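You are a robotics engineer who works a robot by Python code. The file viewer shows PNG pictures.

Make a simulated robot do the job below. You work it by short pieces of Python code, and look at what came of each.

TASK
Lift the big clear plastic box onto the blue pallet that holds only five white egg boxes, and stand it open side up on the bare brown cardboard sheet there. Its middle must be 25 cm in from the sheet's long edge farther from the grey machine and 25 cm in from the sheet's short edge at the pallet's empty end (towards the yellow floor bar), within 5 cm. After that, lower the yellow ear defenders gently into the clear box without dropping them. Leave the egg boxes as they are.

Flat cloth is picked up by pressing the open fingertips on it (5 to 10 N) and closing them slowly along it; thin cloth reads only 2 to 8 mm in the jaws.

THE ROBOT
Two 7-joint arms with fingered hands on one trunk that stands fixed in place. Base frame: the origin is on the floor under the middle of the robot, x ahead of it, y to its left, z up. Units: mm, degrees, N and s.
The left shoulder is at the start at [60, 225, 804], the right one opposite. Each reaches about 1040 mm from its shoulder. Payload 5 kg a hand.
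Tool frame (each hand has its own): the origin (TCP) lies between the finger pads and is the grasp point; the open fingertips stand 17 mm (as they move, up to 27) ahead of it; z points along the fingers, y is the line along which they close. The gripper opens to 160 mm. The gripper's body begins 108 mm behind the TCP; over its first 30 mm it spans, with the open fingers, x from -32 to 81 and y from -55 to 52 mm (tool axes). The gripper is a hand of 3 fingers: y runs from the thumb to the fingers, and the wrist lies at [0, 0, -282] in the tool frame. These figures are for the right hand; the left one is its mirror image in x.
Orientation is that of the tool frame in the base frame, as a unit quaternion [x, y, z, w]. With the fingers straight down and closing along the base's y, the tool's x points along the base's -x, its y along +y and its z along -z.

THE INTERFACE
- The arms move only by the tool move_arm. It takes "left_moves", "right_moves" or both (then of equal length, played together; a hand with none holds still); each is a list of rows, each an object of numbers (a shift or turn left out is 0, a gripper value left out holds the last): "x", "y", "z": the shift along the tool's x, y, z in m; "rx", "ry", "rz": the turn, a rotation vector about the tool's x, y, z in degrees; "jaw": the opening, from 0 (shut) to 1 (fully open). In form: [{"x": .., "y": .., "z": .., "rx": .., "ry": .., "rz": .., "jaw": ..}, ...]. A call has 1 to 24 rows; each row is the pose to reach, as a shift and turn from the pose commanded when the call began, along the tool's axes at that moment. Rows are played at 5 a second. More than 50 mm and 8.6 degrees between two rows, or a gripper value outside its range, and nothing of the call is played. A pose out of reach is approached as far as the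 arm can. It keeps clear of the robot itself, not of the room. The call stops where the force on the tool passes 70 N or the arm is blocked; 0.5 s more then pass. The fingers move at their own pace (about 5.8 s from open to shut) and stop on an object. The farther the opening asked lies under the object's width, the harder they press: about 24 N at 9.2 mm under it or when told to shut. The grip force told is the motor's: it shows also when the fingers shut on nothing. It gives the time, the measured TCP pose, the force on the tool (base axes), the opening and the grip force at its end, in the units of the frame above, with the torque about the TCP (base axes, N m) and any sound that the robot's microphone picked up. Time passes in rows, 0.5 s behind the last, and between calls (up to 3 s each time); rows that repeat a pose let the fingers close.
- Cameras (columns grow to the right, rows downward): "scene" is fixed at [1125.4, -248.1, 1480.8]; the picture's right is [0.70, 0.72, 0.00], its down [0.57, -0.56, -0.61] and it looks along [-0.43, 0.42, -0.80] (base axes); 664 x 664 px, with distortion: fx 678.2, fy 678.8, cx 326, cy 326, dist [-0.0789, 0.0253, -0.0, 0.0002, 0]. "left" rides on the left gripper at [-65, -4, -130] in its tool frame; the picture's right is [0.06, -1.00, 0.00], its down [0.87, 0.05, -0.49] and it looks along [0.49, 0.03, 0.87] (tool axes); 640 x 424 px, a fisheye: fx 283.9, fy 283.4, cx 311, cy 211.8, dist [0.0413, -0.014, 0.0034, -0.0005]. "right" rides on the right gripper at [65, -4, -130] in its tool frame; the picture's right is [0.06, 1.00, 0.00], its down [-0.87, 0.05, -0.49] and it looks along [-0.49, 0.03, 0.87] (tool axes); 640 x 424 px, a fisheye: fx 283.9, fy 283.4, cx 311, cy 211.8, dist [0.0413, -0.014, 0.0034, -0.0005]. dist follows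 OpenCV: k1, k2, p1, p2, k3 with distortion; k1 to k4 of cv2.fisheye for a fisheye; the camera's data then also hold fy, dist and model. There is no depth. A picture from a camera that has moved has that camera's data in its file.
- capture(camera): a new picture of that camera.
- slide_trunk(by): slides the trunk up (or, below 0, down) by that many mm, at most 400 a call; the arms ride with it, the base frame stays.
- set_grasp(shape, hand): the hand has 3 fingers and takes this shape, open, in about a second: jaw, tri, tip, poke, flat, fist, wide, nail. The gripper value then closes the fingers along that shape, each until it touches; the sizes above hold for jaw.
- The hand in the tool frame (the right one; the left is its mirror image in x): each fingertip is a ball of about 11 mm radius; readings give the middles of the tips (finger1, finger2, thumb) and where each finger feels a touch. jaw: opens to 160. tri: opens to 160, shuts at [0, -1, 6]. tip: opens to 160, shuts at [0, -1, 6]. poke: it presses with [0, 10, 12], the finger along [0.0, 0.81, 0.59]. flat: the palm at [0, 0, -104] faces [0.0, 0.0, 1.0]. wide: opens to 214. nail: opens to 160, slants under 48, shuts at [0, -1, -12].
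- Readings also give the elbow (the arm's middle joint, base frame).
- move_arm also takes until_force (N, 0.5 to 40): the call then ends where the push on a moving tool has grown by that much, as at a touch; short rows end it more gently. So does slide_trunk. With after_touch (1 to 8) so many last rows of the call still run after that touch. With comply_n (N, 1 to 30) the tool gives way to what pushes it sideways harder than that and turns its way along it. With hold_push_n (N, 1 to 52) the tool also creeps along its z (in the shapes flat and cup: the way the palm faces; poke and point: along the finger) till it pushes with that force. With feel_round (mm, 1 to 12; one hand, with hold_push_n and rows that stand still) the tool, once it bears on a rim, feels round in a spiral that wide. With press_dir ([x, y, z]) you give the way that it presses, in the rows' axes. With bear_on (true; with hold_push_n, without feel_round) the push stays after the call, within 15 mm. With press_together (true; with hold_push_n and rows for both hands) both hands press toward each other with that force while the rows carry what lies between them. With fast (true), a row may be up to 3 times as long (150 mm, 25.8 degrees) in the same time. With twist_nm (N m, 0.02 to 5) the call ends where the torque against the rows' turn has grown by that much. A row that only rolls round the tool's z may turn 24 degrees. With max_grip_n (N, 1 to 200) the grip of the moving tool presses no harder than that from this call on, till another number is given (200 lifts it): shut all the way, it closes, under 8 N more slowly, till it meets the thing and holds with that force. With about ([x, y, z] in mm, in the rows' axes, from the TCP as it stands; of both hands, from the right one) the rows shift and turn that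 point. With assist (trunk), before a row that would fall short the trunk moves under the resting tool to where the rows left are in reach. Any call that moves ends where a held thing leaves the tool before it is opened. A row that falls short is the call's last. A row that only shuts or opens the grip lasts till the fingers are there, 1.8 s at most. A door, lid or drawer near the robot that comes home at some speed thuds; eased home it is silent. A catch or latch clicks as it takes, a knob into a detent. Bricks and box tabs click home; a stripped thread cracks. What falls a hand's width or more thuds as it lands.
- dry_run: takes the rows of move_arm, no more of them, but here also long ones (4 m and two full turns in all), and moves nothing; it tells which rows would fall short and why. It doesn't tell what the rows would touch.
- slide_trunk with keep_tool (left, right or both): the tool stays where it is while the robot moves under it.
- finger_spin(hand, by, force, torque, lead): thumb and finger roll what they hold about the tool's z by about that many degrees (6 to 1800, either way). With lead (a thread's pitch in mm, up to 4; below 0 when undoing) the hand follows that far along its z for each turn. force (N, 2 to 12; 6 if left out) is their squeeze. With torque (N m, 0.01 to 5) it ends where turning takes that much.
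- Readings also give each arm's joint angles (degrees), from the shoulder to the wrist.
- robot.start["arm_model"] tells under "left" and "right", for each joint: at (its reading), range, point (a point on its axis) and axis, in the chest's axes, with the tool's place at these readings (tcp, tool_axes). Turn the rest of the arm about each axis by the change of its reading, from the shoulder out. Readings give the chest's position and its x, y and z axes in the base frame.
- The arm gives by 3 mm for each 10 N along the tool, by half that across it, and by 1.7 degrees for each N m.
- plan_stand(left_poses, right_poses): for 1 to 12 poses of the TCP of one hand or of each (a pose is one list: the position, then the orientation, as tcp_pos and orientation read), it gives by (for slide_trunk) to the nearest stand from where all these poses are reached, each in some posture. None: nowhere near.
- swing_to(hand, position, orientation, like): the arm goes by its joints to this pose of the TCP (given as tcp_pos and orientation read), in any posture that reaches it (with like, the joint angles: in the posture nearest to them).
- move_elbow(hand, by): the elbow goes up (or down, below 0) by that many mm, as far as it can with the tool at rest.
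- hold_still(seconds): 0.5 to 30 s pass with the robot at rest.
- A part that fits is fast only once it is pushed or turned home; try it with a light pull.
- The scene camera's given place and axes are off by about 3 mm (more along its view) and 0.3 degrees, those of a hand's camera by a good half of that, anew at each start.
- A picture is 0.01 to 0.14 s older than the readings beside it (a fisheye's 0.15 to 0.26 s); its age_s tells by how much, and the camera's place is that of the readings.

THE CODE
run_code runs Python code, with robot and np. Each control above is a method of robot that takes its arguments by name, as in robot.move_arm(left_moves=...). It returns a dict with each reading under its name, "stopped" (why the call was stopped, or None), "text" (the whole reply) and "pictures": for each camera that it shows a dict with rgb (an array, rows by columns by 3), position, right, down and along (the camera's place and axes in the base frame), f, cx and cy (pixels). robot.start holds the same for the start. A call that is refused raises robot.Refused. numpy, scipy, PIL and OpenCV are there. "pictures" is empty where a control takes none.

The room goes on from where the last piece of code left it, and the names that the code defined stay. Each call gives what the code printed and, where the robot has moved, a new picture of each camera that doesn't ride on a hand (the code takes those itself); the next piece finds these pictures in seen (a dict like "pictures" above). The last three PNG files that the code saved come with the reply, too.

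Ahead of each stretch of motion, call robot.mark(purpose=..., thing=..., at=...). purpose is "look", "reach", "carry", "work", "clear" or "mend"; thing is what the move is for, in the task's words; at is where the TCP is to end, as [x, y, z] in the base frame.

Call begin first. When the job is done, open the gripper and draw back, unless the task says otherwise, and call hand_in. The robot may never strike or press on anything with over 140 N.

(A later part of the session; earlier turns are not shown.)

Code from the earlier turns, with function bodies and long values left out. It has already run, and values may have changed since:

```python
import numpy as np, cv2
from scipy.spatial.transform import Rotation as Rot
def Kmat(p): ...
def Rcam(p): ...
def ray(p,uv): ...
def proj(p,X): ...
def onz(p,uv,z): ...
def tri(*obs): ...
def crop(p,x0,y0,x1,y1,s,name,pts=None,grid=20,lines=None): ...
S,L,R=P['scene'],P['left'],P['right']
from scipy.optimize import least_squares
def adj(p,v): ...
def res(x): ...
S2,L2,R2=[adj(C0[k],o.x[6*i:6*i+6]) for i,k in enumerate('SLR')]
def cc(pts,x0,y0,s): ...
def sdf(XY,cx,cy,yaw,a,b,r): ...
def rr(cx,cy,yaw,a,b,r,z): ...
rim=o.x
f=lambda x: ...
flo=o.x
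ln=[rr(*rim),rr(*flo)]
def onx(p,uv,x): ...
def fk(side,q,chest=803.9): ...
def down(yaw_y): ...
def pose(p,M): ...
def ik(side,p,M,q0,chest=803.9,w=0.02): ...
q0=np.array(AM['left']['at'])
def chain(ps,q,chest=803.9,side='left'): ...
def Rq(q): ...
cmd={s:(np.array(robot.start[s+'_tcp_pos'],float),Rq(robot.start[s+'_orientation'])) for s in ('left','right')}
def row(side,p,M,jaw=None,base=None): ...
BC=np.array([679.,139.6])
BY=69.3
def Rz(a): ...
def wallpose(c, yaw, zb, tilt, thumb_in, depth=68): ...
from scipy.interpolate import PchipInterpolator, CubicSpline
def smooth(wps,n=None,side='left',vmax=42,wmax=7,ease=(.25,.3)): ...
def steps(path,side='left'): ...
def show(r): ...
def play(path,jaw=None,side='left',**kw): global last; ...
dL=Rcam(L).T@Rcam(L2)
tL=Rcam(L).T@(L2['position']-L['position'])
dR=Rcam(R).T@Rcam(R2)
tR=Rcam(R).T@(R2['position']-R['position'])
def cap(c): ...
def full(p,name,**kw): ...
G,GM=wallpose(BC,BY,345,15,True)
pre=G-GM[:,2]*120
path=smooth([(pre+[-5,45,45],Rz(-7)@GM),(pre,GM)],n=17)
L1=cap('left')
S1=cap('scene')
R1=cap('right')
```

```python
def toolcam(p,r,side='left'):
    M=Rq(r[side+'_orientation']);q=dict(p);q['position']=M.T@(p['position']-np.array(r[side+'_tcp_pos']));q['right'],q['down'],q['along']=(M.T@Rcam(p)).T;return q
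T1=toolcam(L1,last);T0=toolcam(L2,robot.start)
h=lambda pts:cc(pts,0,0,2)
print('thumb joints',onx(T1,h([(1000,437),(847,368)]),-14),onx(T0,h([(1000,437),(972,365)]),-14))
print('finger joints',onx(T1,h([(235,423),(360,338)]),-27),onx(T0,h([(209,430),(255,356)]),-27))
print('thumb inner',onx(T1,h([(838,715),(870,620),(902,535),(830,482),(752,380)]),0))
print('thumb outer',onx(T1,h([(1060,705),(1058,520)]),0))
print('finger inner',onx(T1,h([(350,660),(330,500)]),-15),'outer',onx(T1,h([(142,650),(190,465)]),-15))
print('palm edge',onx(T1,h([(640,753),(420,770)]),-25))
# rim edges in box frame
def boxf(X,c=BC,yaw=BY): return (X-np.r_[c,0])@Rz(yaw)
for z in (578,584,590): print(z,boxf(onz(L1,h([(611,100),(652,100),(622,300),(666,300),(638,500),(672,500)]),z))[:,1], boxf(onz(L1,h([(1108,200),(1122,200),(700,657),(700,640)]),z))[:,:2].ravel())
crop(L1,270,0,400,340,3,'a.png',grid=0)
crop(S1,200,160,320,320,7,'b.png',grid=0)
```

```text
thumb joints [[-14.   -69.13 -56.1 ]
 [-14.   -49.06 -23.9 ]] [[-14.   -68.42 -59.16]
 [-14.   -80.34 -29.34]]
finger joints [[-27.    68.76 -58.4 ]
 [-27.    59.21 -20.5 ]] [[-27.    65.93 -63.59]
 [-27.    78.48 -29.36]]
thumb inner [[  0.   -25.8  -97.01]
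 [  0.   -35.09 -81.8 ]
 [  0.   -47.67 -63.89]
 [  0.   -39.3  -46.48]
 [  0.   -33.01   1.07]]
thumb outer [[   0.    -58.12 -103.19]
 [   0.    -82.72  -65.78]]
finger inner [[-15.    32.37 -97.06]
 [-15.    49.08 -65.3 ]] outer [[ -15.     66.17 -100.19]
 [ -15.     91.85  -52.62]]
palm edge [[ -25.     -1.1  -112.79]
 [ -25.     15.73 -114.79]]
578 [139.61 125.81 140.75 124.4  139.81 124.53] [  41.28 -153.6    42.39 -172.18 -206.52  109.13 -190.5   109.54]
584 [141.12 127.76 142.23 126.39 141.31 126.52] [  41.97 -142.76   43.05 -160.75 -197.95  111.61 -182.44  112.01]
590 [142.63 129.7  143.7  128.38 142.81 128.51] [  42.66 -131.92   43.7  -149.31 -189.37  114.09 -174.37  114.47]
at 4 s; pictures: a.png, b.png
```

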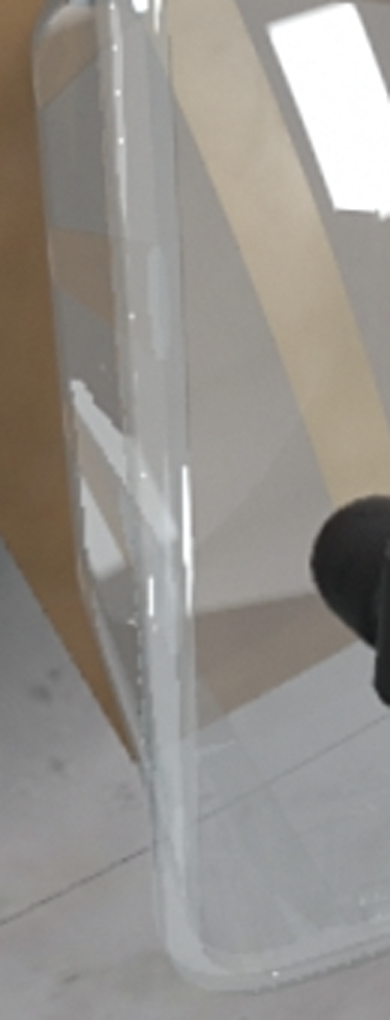

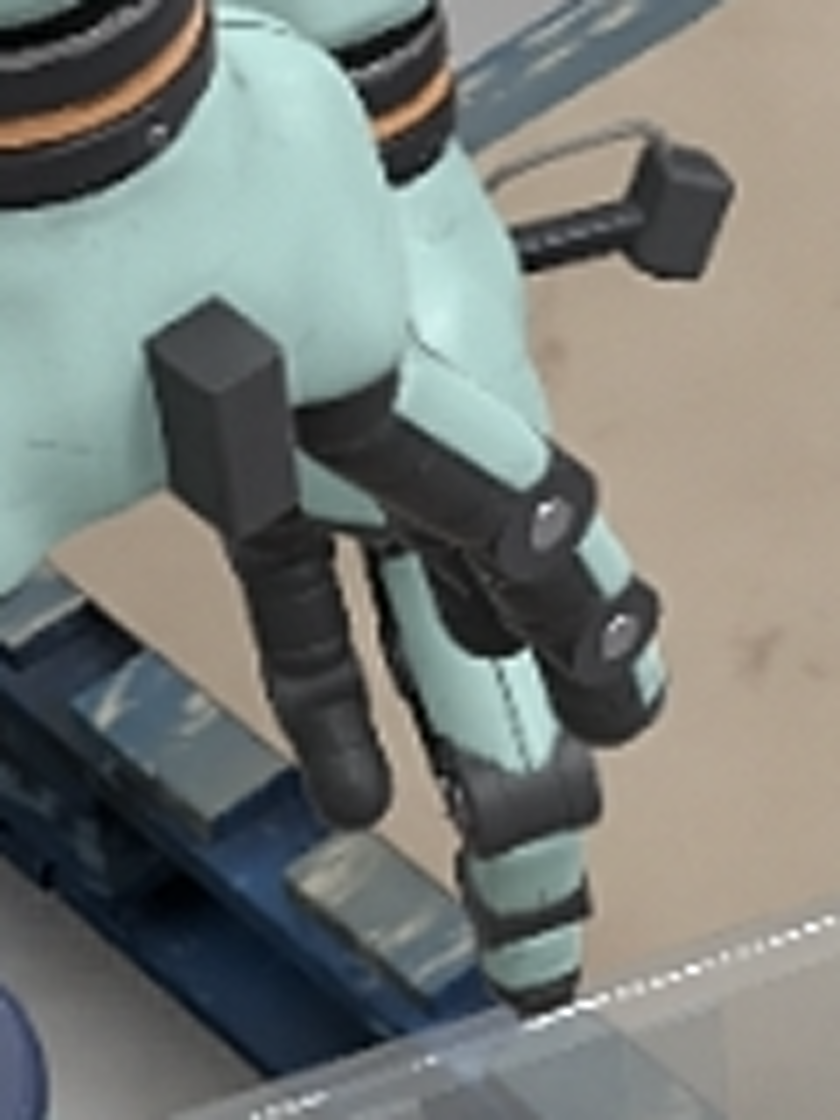

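```python
def bpose(s,z,tilt,c=BC,yaw=BY):
    n=Rz(yaw-90)@[1,0,0];return np.r_[c,z]-n*s,wallpose(c,yaw,0,tilt,True)[1]
G,GM=bpose(125,495,17)
path=smooth([bpose(139,595,15.5),(G,GM)],n=9);print(steps(path),G)
robot.mark(purpose='reach',thing='big clear plastic box',at=[float(v) for v in G])
r=play(path+[(G,GM)],jaw=[.4,.4,.4,.4,.37,.34,.31,.28,.25,0])
L1=cap('left');R1=cap('right')
full(L1,'a.png',lines=ln);crop(R1,215,0,535,260,4,'b.png',lines=ln,grid=0)
```

```text
(9, np.float64(21.2), np.float64(0.3)) [562.07 183.78 495.  ]
t: 8.3
left_tcp_pos: [562.4, 182.3, 494.4]
left_orientation: [-0.562, 0.814, -0.121, 0.083]
left_force: [1.7, 0.5, 0.1]
left_ft_torque: [-0.01, 0.14, 0.01]
left_gripper_width: 1.1
left_grasp_force: 24.1
left_shape: jaw
left_fingertips: [[-14.2, 8.9, 5.6], [14.9, 8.8, 5.8], [-0.1, -12.4, 4.2]]
left_touch: [[-15.3, 0.6, 7.6], [14.6, 0.5, 7.6], [-0.2, -3.3, 1.9]]
left_joint angles: [-17.8, 41.8, -21.8, 123.7, 7.7, 1.2, 151.3]
left_elbow: [343.6, 245.8, 1089.9]
left joints allow a turn about the tool's z of: [360.0, -100.0]
trunk travel left (down, up): [-192.0, 398.0]
chest position: [1.0, 0.4, 805.0]
stopped None | err [ 0.33 -1.48 -0.6 ] [-0.    0.13 -0.06]
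at 8 s; pictures: scene, a.png, b.png
```

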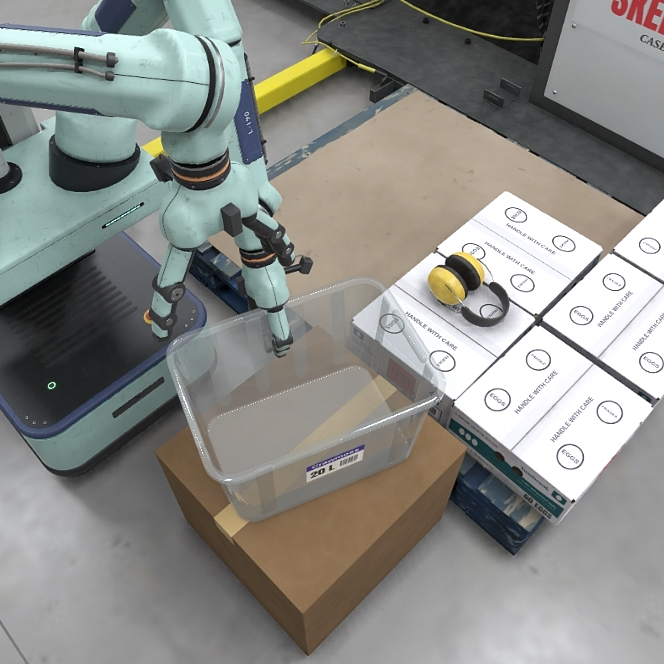

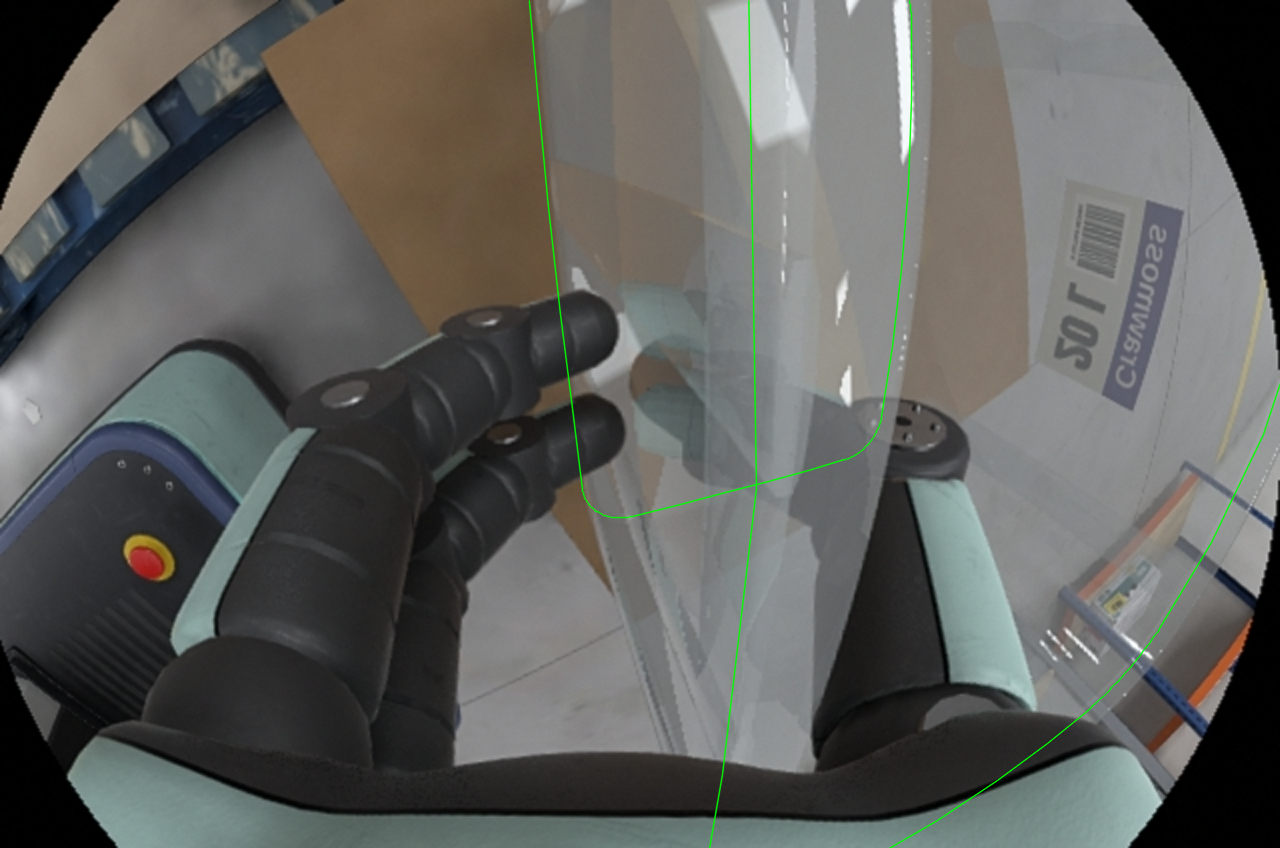

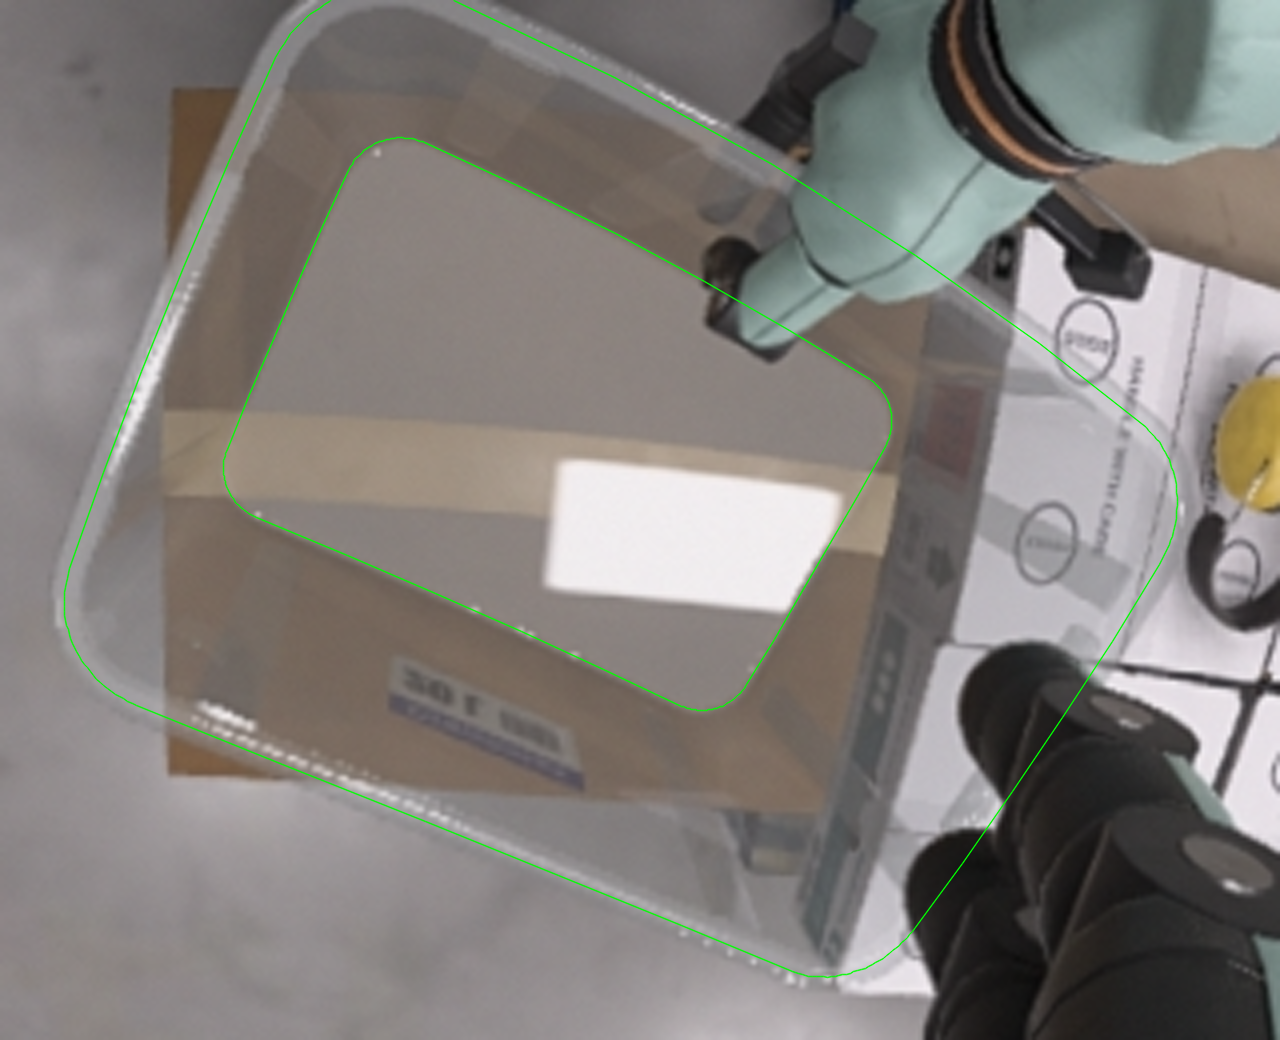

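```python
Lg=L1;rg=last;Tg=toolcam(Lg,rg)
Gm=np.array(rg['left_tcp_pos']);GMm=Rq(rg['left_orientation'])
TGT=np.array([147.,680.])
E,EM=bpose(125,495-345+138,17,c=TGT,yaw=90)
robot.mark(purpose='carry',thing='big clear plastic box',at=[float(v) for v in E])
path=smooth([bpose(125,575,19)],n=8,ease=(.5,.3));print(steps(path))
r=play(path)
L1=cap('left');R1=cap('right');S1=cap('scene')
def moved(X,r): return (X-Gm)@GMm@Rq(r['left_orientation']).T+np.array(r['left_tcp_pos'])
l2=[moved(x,r) for x in ln]
full(L1,'a.png',lines=l2);crop(S1,150,220,470,540,4,'b.png',lines=l2,grid=0)
```

```text
(8, np.float64(15.7), np.float64(0.4))
t: 11.4
left_tcp_pos: [561.4, 182.7, 574.5]
left_orientation: [-0.559, 0.813, -0.136, 0.093]
left_force: [0.6, -0.1, -8.9]
left_ft_torque: [0.38, 0.95, -0.02]
left_gripper_width: 1.4
left_grasp_force: 23.7
left_shape: jaw
left_fingertips: [[-15.1, 10.4, 6.4], [14.9, 10.9, 5.6], [0.0, -9.4, 4.0]]
left_touch: [[-14.6, 3.0, 8.7], [15.1, 3.0, 8.5], [-0.1, -2.1, 2.2]]
left_joint angles: [-27.5, 32.1, -29.5, 125.5, 6.9, 9.9, 148.8]
left_elbow: [284.1, 247.3, 1138.9]
left joints allow a turn about the tool's z of: [360.0, -90.0]
trunk travel left (down, up): [-192.0, 398.0]
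chest position: [1.2, 0.5, 805.1]
stopped None | err [-0.67 -1.08 -0.5 ] [-0.03  0.05 -0.28]
at 11 s; pictures: scene, a.png, b.png
```

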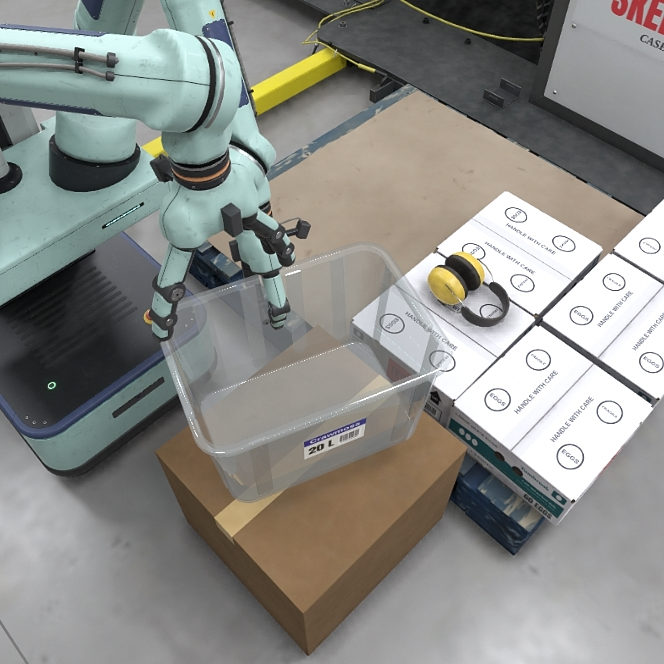

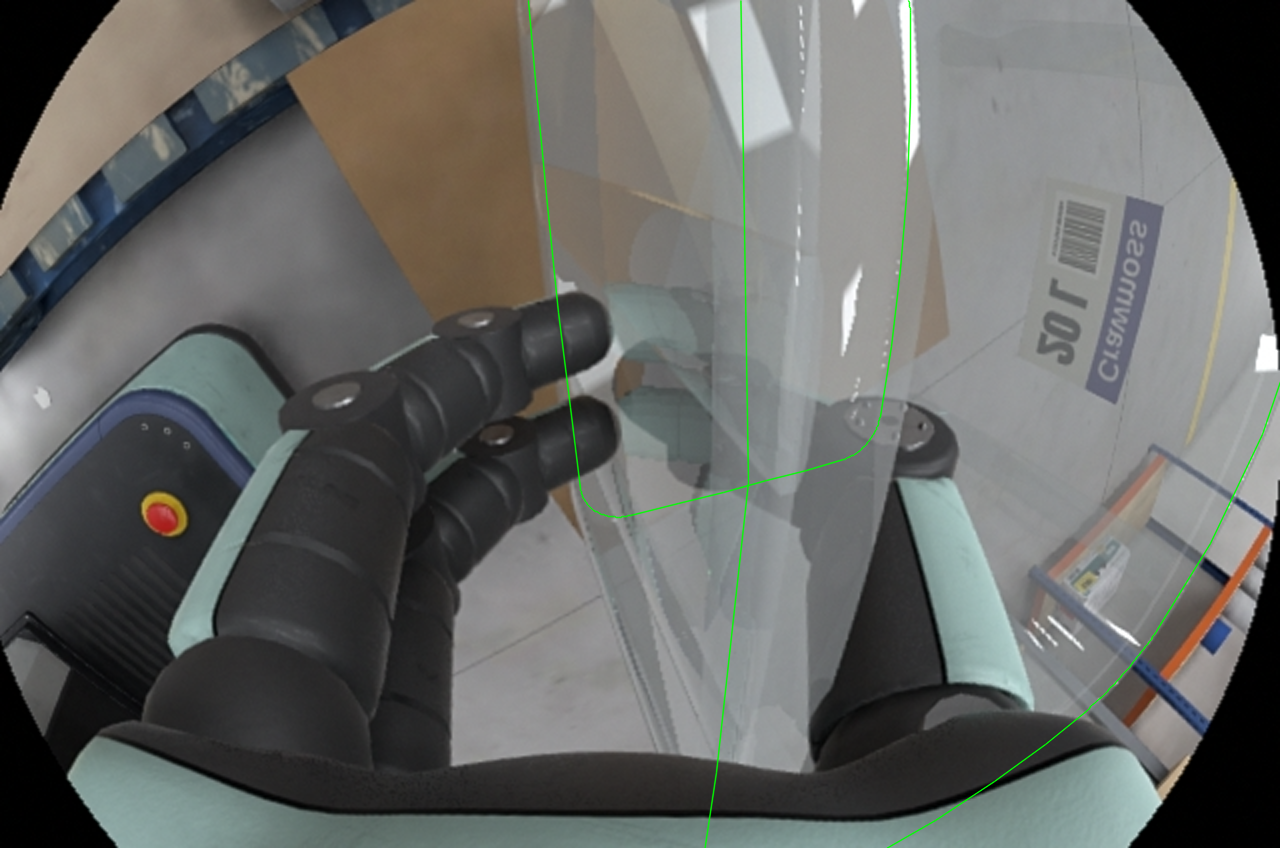

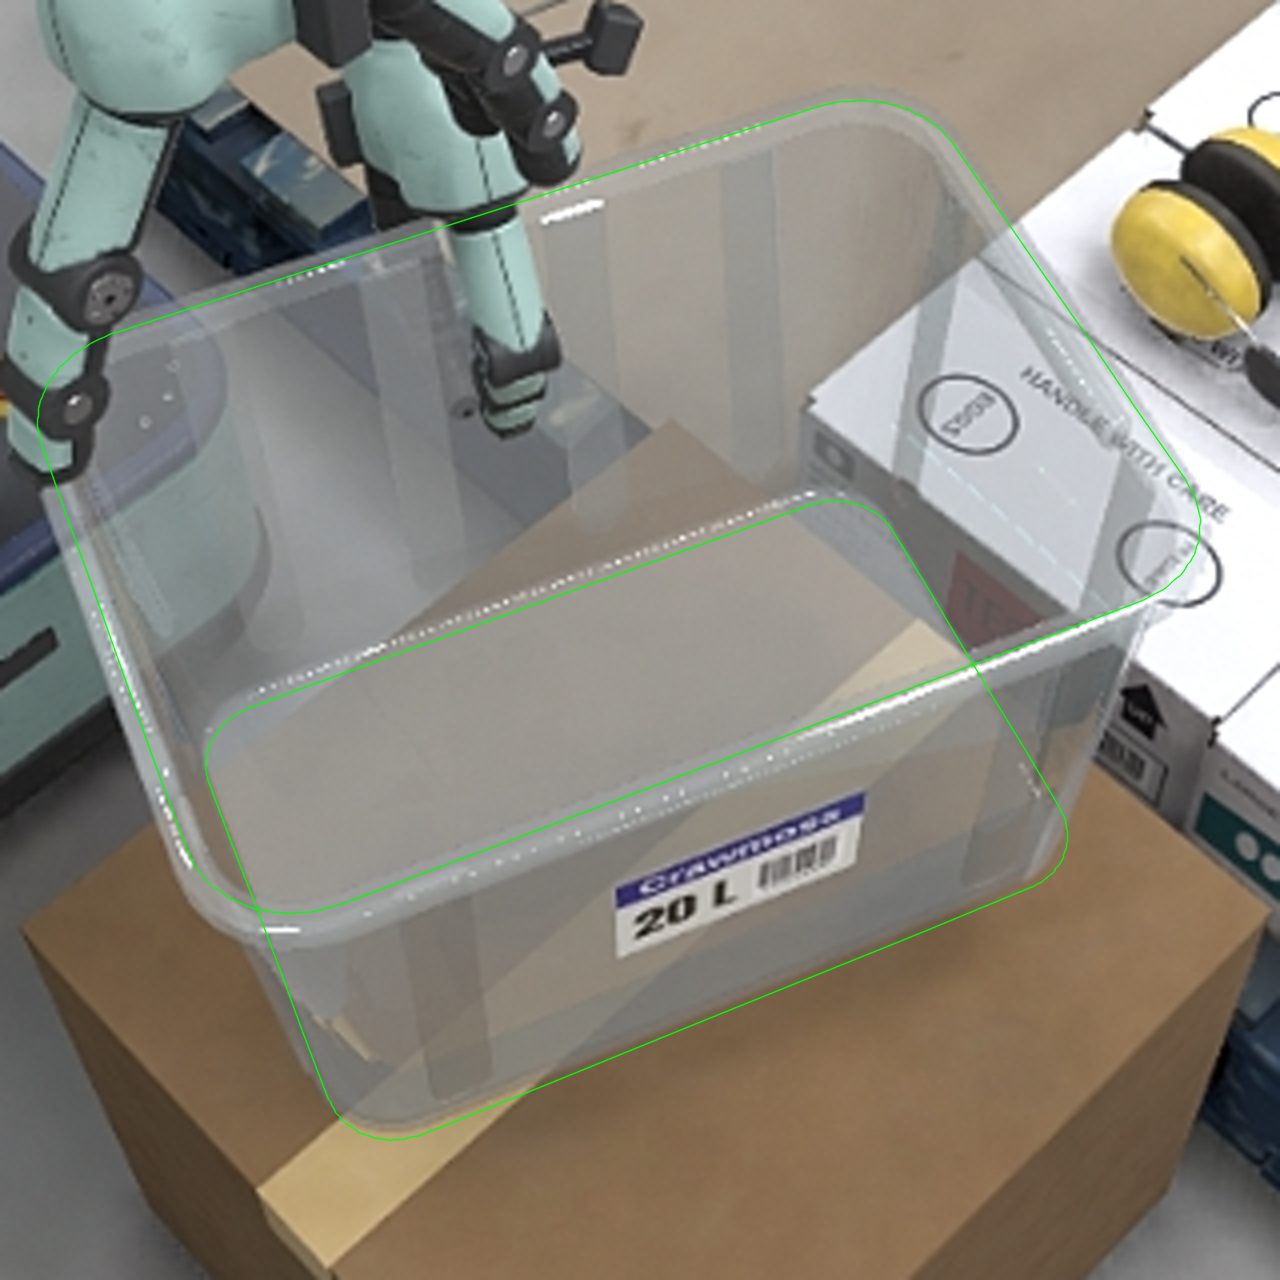

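```python
lab0=np.array([[778.69,46.48,513.14],[813.4,140.24,510.89],[775.64,48.,450.15]])
labS=cc([(615,886),(866,791),(617,958)],150,220,4);labL=h([(1117,404),(1165,206),(1017,354)])
labLg=h([(1134,411),(1185,210),(1038,358)])
print('at grasp',proj(Lg,lab0)-labLg)
def fitbox(obs,r):
    T=np.array(r['left_tcp_pos']);X=moved(lab0,r)
    f=lambda x:np.r_[np.concatenate([(proj(p,Rot.from_rotvec(np.radians(x[:3])).apply(X-T)+T+x[3:])-u).ravel() for p,u in obs]),x[3:]/3]
    o=least_squares(f,np.zeros(6));print(o.x,o.fun)
    return lambda Y:Rot.from_rotvec(np.radians(o.x[:3])).apply(moved(Y,r)-T)+T+o.x[3:]
F=fitbox([(S1,labS),(L1,labL+(proj(Lg,lab0)-labLg))],last)
bot=np.array([np.r_[BC,345]+Rz(BY)@[a,b,0] for a,b in [(169,113),(169,-113),(-169,113),(-169,-113),(0,0)]])
print(F(bot))
inhand=(F(np.vstack(ln))-np.array(last['left_tcp_pos']))@Rq(last['left_orientation'])
path=smooth([bpose(125,580,19.5,c=[510,480],yaw=78),bpose(125,520,19.7,c=[240,660],yaw=87.5),bpose(125,400,19.7,c=[152,679],yaw=90),bpose(125,288+22,19.7,c=TGT,yaw=90)],n=24,ease=(.2,.27));print(steps(path))
q=np.array(last['left_joint angles'])
for p,M in path:
    X=inhand@M.T+p;d=lambda lo,hi:np.linalg.norm(np.maximum(0,np.maximum(np.array(lo)-X,X-hi)),axis=1).min().round()
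    q,e=ik('left',p,M,q)
    print(p.round(),X[:,2].min().round(),d([499,-83,0],[901,338,345]),d([495,440,0],[1100,1400,266]),d([550,610,0],[750,750,350]),d([-400,-320,0],[330,320,330]),d([-200,-330,450],[180,330,900]),q.round())
print(robot.dry_run(left_moves=[row('left',*p) for p in path])['text'])
```

```text
at grasp [[-5.07 -0.88]
 [-8.71 -0.71]
 [-4.11  1.04]]
[ 0.83  2.19 -0.18 -1.65  1.34  0.43] [-0.44  0.42 -1.34  0.61 -0.44 -0.56 -0.39 -0.22 -0.03 -0.54  1.35 -0.6  -0.55  0.45  0.14]
[[630.84 339.1  425.47]
 [841.68 257.74 424.45]
 [509.14  23.77 425.5 ]
 [719.98 -57.6  424.48]
 [675.41 140.75 424.98]]
(24, np.float64(53.7), np.float64(1.6))
[559. 195. 575.] 425.0 80.0 187.0 277.0 210.0 311.0 [-26.  31. -29. 126.   6.  10. 148.]
[553. 216. 576.] 426.0 81.0 177.0 257.0 206.0 306.0 [-23.  29. -29. 127.   6.  10. 146.]
[543. 247. 577.] 427.0 82.0 167.0 227.0 199.0 298.0 [-18.  27. -28. 128.   5.  10. 143.]
[528. 287. 578.] 428.0 83.0 163.0 188.0 188.0 284.0 [-12.  23. -27. 130.   3.  10. 139.]
[507. 333. 579.] 429.0 85.0 164.0 147.0 174.0 267.0 [ -3.  20. -24. 131.   2.  10. 134.]
[484. 377. 579.] 430.0 85.0 164.0 113.0 158.0 246.0 [  7.  16. -20. 132.   3.  11. 127.]
[459. 417. 580.] 430.0 86.0 165.0 90.0 142.0 224.0 [ 17.  14. -16. 132.   5.  13. 118.]
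[432. 455. 580.] 431.0 86.0 165.0 82.0 127.0 200.0 [ 27.  12. -12. 132.   9.  15. 108.]
[404. 489. 580.] 431.0 86.0 165.0 81.0 115.0 175.0 [ 36.  10. -10. 132.  14.  17.  97.]
[374. 520. 580.] 430.0 86.0 165.0 81.0 112.0 152.0 [ 44.   9.  -9. 131.  19.  20.  87.]
[337. 551. 577.] 427.0 84.0 162.0 79.0 115.0 130.0 [ 51.   8.  -9. 130.  24.  23.  75.]
[294. 581. 571.] 421.0 92.0 157.0 73.0 125.0 113.0 [ 58.   9. -10. 129.  28.  27.  64.]
[249. 608. 562.] 413.0 118.0 149.0 82.0 138.0 108.0 [ 65.  10. -11. 127.  32.  31.  53.]
[204. 632. 551.] 402.0 154.0 144.0 112.0 152.0 115.0 [ 72.  12. -12. 125.  34.  35.  44.]
[161. 651. 538.] 389.0 192.0 153.0 152.0 164.0 130.0 [ 78.  15. -13. 123.  36.  38.  36.]
[123. 664. 524.] 374.0 224.0 170.0 189.0 173.0 141.0 [ 83.  18. -13. 120.  38.  40.  30.]
[ 88. 670. 501.] 352.0 252.0 189.0 224.0 179.0 148.0 [ 88.  21. -13. 118.  40.  42.  23.]
[ 53. 675. 461.] 312.0 282.0 210.0 260.0 186.0 154.0 [ 94.  27. -11. 116.  45.  41.  16.]
[ 31. 678. 419.] 269.0 302.0 228.0 283.0 191.0 158.0 [ 98.  34.  -9. 113.  49.  40.  11.]
[ 25. 679. 384.] 235.0 307.0 233.0 289.0 192.0 159.0 [ 99.  38.  -8. 110.  52.  38.   8.]
[ 23. 680. 356.] 206.0 300.0 236.0 285.0 193.0 160.0 [100.  42.  -6. 108.  55.  37.   6.]
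[ 22. 680. 333.] 184.0 293.0 237.0 279.0 193.0 162.0 [101.  45.  -5. 106.  57.  35.   4.]
[ 22. 680. 318.] 168.0 290.0 237.0 276.0 187.0 165.0 [101.  47.  -5. 105.  58.  35.   4.]
[ 22. 680. 310.] 161.0 288.0 237.0 274.0 184.0 167.0 [102.  49.  -4. 104.  58.  34.   3.]
every row is in reach
left fingertips at the last pose, as now bent (base frame): [[15.0, 696.0, 301.0], [14.0, 666.0, 301.0], [33.0, 680.0, 310.0]]
at 11 s; pictures: scene
```

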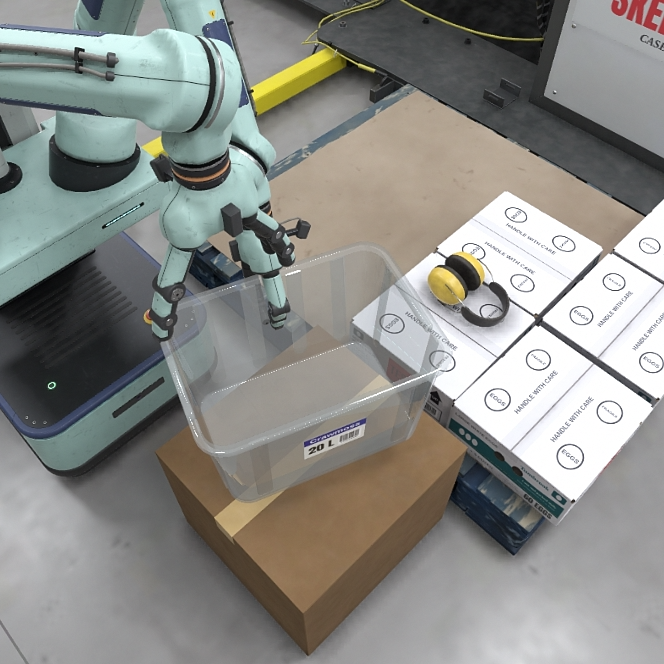

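```python
def smooth(wps,n=None,side='left',vmax=42,wmax=7,ease=(.25,.3)):
    ps=np.array([cmd[side][0]]+[np.array(w[0],float) for w in wps]);Ms=Rot.from_matrix([cmd[side][1]]+[w[1] for w in wps])
    dist=lambda ps,Ms:np.maximum(np.linalg.norm(np.diff(ps,axis=0),axis=1)/vmax,np.degrees((Ms[1:]*Ms[:-1].inv()).magnitude())/wmax)
    u=np.r_[0,np.cumsum(dist(ps,Ms))];fp=PchipInterpolator(u,ps);rv=PchipInterpolator(u,(Ms*Ms[0].inv()).as_rotvec())
    uf=np.linspace(0,u[-1],2001);arc=np.r_[0,np.cumsum(dist(fp(uf),Rot.from_rotvec(rv(uf))))]
    t=np.linspace(0,1,1001);v=np.minimum(1,np.minimum((t+.02)/ease[0],(1.02-t)/ease[1]));s=np.cumsum(v);s=(s-s[0])/(s[-1]-s[0])
    if n is None:n=int(np.ceil(arc[-1]/v.mean()))
    uu=np.interp(np.interp(np.arange(1,n+1)/n,t,s)*arc[-1],arc,uf)
    return [(fp(a),(Rot.from_rotvec(rv(a))*Ms[0]).as_matrix()) for a in uu]
path=smooth([bpose(125,580,19.3,c=[510,480],yaw=78),bpose(125,520,19.3,c=[240,660],yaw=87.5),bpose(123,400,19.3,c=[152,679],yaw=90),bpose(122,288+20,19.3,c=TGT,yaw=90)],n=24,ease=(.2,.25));print(steps(path))
assert steps(path)[1]<50
r=play(path)
L1=cap('left');S1=cap('scene')
l2=[moved(x,r) for x in ln]
sheet=[np.linspace([-103,430,138],[500,430,138],30),np.linspace([-103,430,138],[-103,1385,138],30)]
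full(L1,'a.png',lines=sheet);crop(S1,200,60,500,340,4,'b.png',lines=l2,grid=0)
```

```text
(24, np.float64(48.3), np.float64(1.4))
t: 16.9
left_tcp_pos: [25.1, 680.7, 309.3]
left_orientation: [-0.697, 0.698, -0.117, 0.116]
left_force: [0.1, -0.1, -8.7]
left_ft_torque: [-0.01, 1.02, 0.01]
left_gripper_width: 1.3
left_grasp_force: 24.6
left_shape: jaw
left_fingertips: [[-15.1, 10.4, 6.4], [14.9, 10.9, 5.6], [0.0, -9.4, 4.0]]
left_touch: [[-15.1, 2.7, 8.3], [15.9, 3.0, 8.1], [-0.5, -2.6, 1.5]]
left_joint angles: [95.5, 49.0, -11.4, 104.3, 62.8, 38.1, -0.1]
left_elbow: [22.6, 612.0, 913.5]
left joints allow a turn about the tool's z of: [240.0, -180.0]
trunk travel left (down, up): [-192.0, 398.0]
chest position: [0.9, 0.8, 805.5]
stopped None | err [0.1 0.7 1.3] [-0.07  0.34 -0.09]
at 17 s; pictures: scene, a.png, b.png
```

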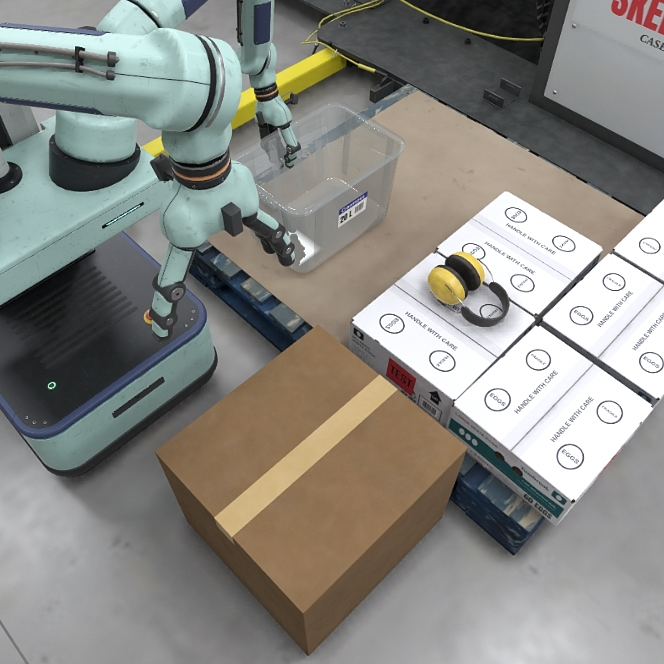

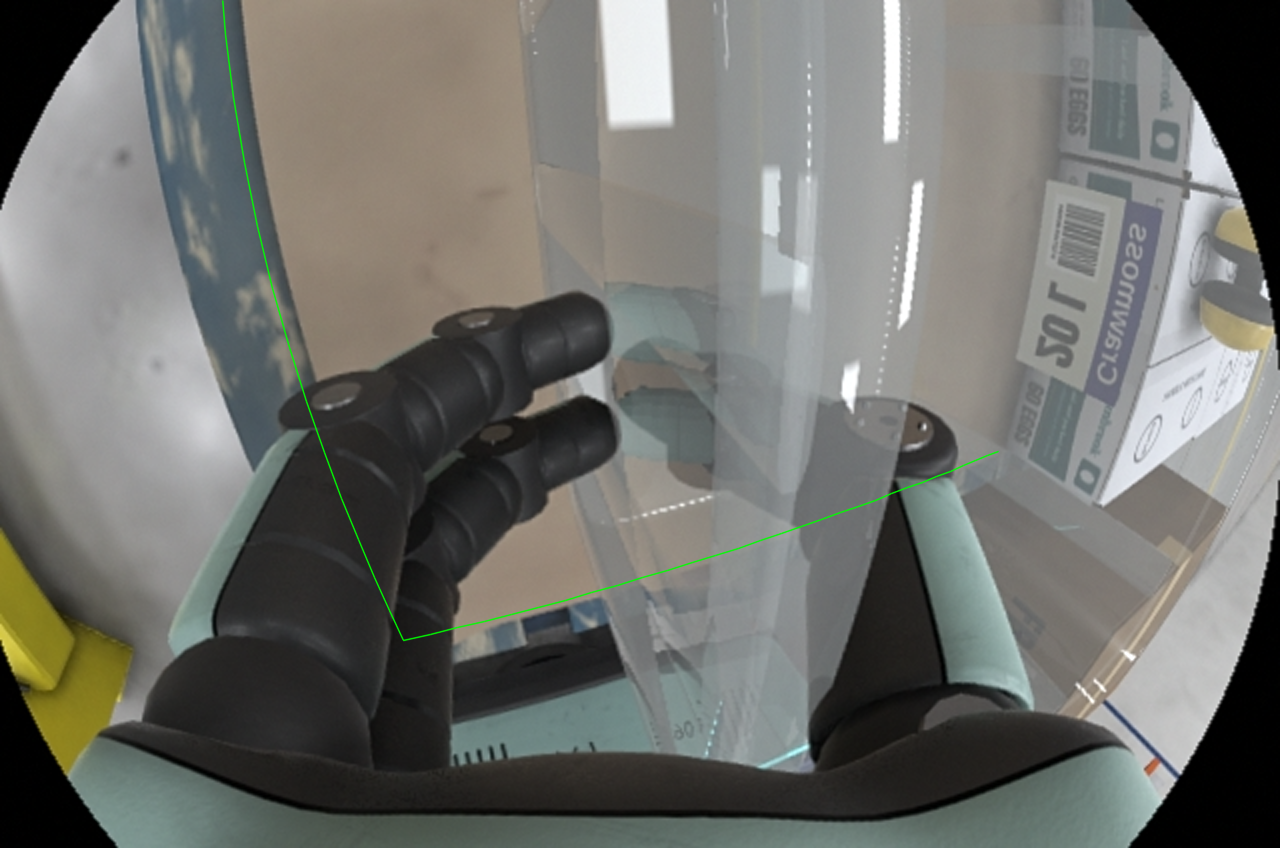

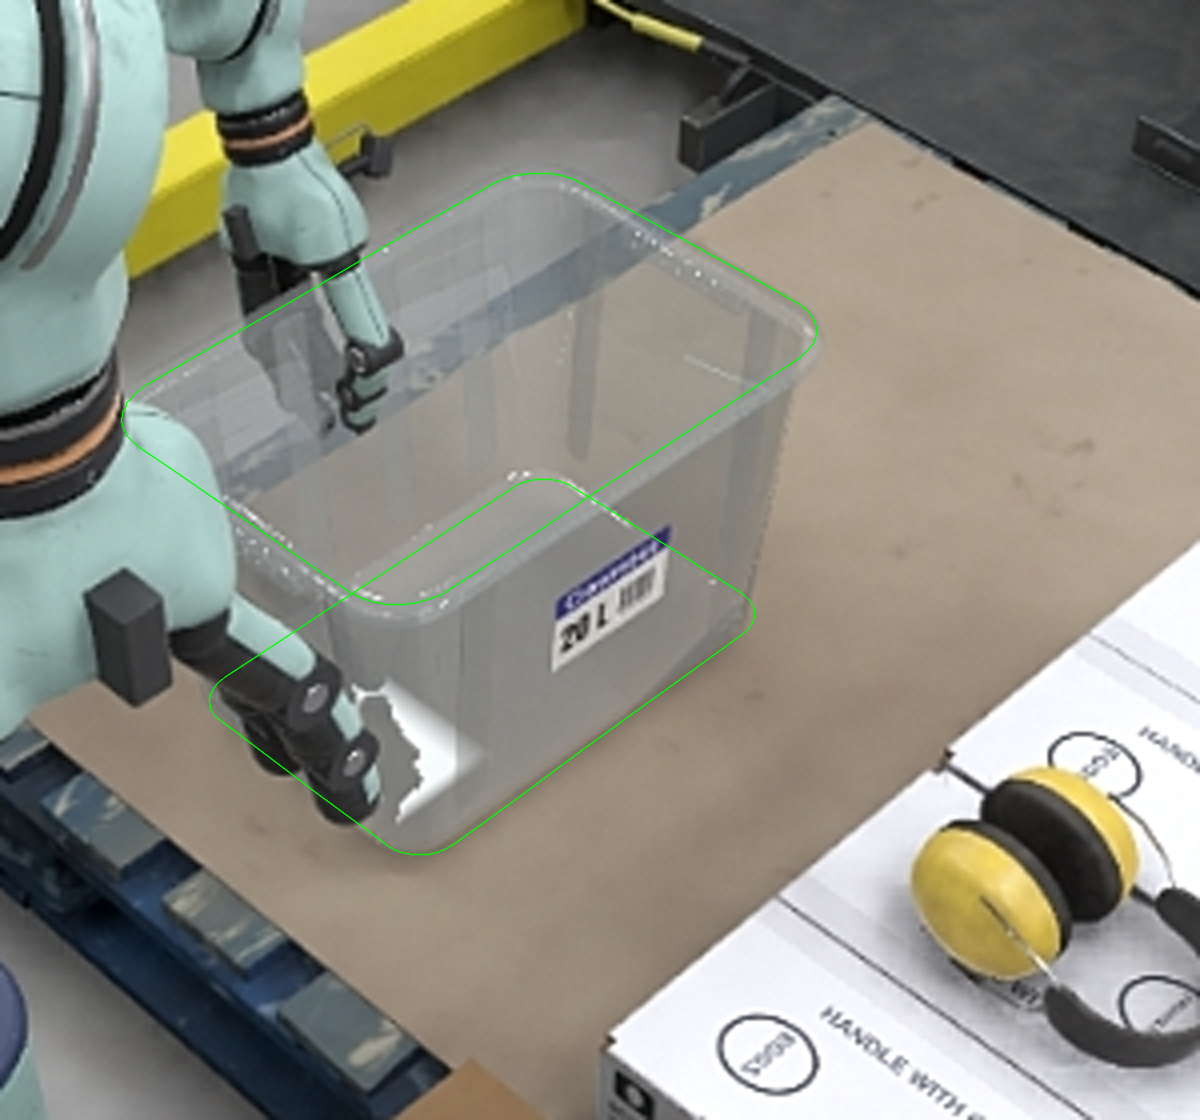

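```python
for z in (138,130,122): print(z,onz(L1,h([(243,20),(268,190),(312,365),(470,632),(590,597)]),z)[:,:2].ravel())
print(tri((L1,h([(490,192)])[0]),(L2,(268.3,238.8)),(S2,(296.7,198.7))))
p0,M0=cmd['left']
path=[(p0+[min(i,3)*1.3,0,-3.5*i],M0) for i in range(1,12)]
r=play(path,until_force=6)
```

```text
138 [-93.25 829.6  -93.5  742.42 -93.49 647.41 -53.38 421.63  41.3  425.28]
130 [-95.39 831.86 -95.65 742.33 -95.64 644.77 -54.44 412.93  42.78 416.68]
122 [-97.53 834.12 -97.79 742.25 -97.78 642.14 -55.51 404.23  44.25 408.08]
(array([ 15.8, 719.8, 141.8]), [array([-0.4, -0.2]), array([ 0.3, -0.2]), array([ 0.2, -0.3])])
t: 19.0
left_tcp_pos: [30.5, 680.8, 287.7]
left_orientation: [-0.697, 0.697, -0.12, 0.117]
left_force: [-0.3, 0.7, -8.1]
left_ft_torque: [-0.05, 1.03, -0.03]
left_gripper_width: 1.3
left_grasp_force: 23.9
left_shape: jaw
left_fingertips: [[-15.1, 10.4, 6.4], [14.9, 10.9, 5.6], [0.0, -9.4, 4.0]]
left_touch: [[-14.7, 3.1, 7.8], [14.4, 3.3, 7.9], [0.8, -2.9, 2.0]]
left_joint angles: [95.6, 51.7, -10.6, 102.6, 64.6, 37.5, -1.2]
left_elbow: [19.6, 617.9, 894.2]
left joints allow a turn about the tool's z of: [250.0, -180.0]
trunk travel left (down, up): [-191.0, 399.0]
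chest position: [0.8, -0.1, 804.4]
stopped in row 8 (left hand): the force on the tool changed by as much as was asked; the commanded pose now lies on the row's line, as far along as the tool got
stopped stopped in row 8 (left hand): the force on the tool changed by as much as was asked; the commanded pose now lies on the row's line, as far along as the tool got | err [ 1.6  0.8 18.2] [-0.24  0.   -0.04]
at 19 s; pictures: scene
```

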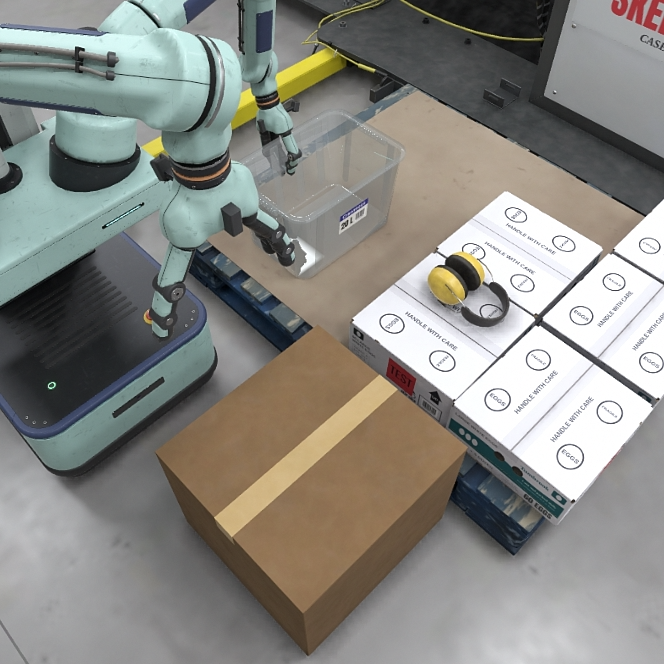

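```python
p0,M0=cmd['left']
BC2=np.array([p0[0]+122,p0[1]])
up=bpose(142,425,14,c=BC2,yaw=90)
robot.mark(purpose='clear',thing='big clear plastic box',at=[float(v) for v in up[0]])
r=play([(p0+[0,0,-2],M0),(p0+[0,0,-2],M0)],jaw=[0,.32])
path=smooth([bpose(134,380,16.5,c=BC2,yaw=90),up],n=7,ease=(.4,.25));print(steps(path))
r=play(path,jaw=list(np.linspace(.36,.55,7)))
L1=cap('left');S1=cap('scene')
l2=[rr(*BC2,90,*rim[3:6],rim[6]-207),rr(*BC2,90,*flo[3:6],138)]
full(L1,'a.png',lines=l2);crop(S1,200,60,500,340,4,'b.png',lines=l2,grid=0)
```

```text
t: 21.1
left_tcp_pos: [31.3, 679.5, 286.4]
left_orientation: [-0.697, 0.698, -0.12, 0.117]
left_force: [0.9, -0.2, 2.2]
left_ft_torque: [0.03, 0.06, 0.0]
left_gripper_width: 59.7
left_grasp_force: 0.1
left_shape: jaw
left_fingertips: [[-16.0, 36.4, 5.8], [14.8, 35.4, 5.5], [-0.4, -46.4, 3.9]]
left_touch: [-, -, [0.0, -29.1, -94.8]]
left_joint angles: [95.5, 51.9, -10.6, 102.5, 64.7, 37.4, -1.1]
left_elbow: [22.4, 616.2, 891.9]
left joints allow a turn about the tool's z of: [250.0, -180.0]
trunk travel left (down, up): [-191.0, 399.0]
chest position: [0.7, -0.5, 804.5]
stopped None | err [ 0.8 -1.3  0.7] [ 0.01  0.01 -0.08]
(7, np.float64(28.2), np.float64(1.4))
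t: 23.2
left_tcp_pos: [10.9, 680.3, 424.6]
left_orientation: [0.702, -0.701, 0.084, -0.089]
left_force: [-1.6, 0.1, -0.2]
left_ft_torque: [0.0, 0.01, 0.02]
left_gripper_width: 86.3
left_grasp_force: 0.1
left_shape: jaw
left_fingertips: [[-14.9, 53.4, 6.1], [15.1, 54.1, 6.3], [-0.3, -56.4, 5.3]]
left_joint angles: [88.0, 32.9, -20.7, 113.5, 51.3, 39.8, 11.0]
left_elbow: [54.5, 567.9, 1014.9]
left joints allow a turn about the tool's z of: [240.0, -180.0]
trunk travel left (down, up): [-191.0, 399.0]
chest position: [0.7, -0.3, 804.4]
stopped None | err [ 0.4 -0.5 -0.4] [ 0.39 -0.06  0.13]
at 23 s; pictures: scene, a.png, b.png
```

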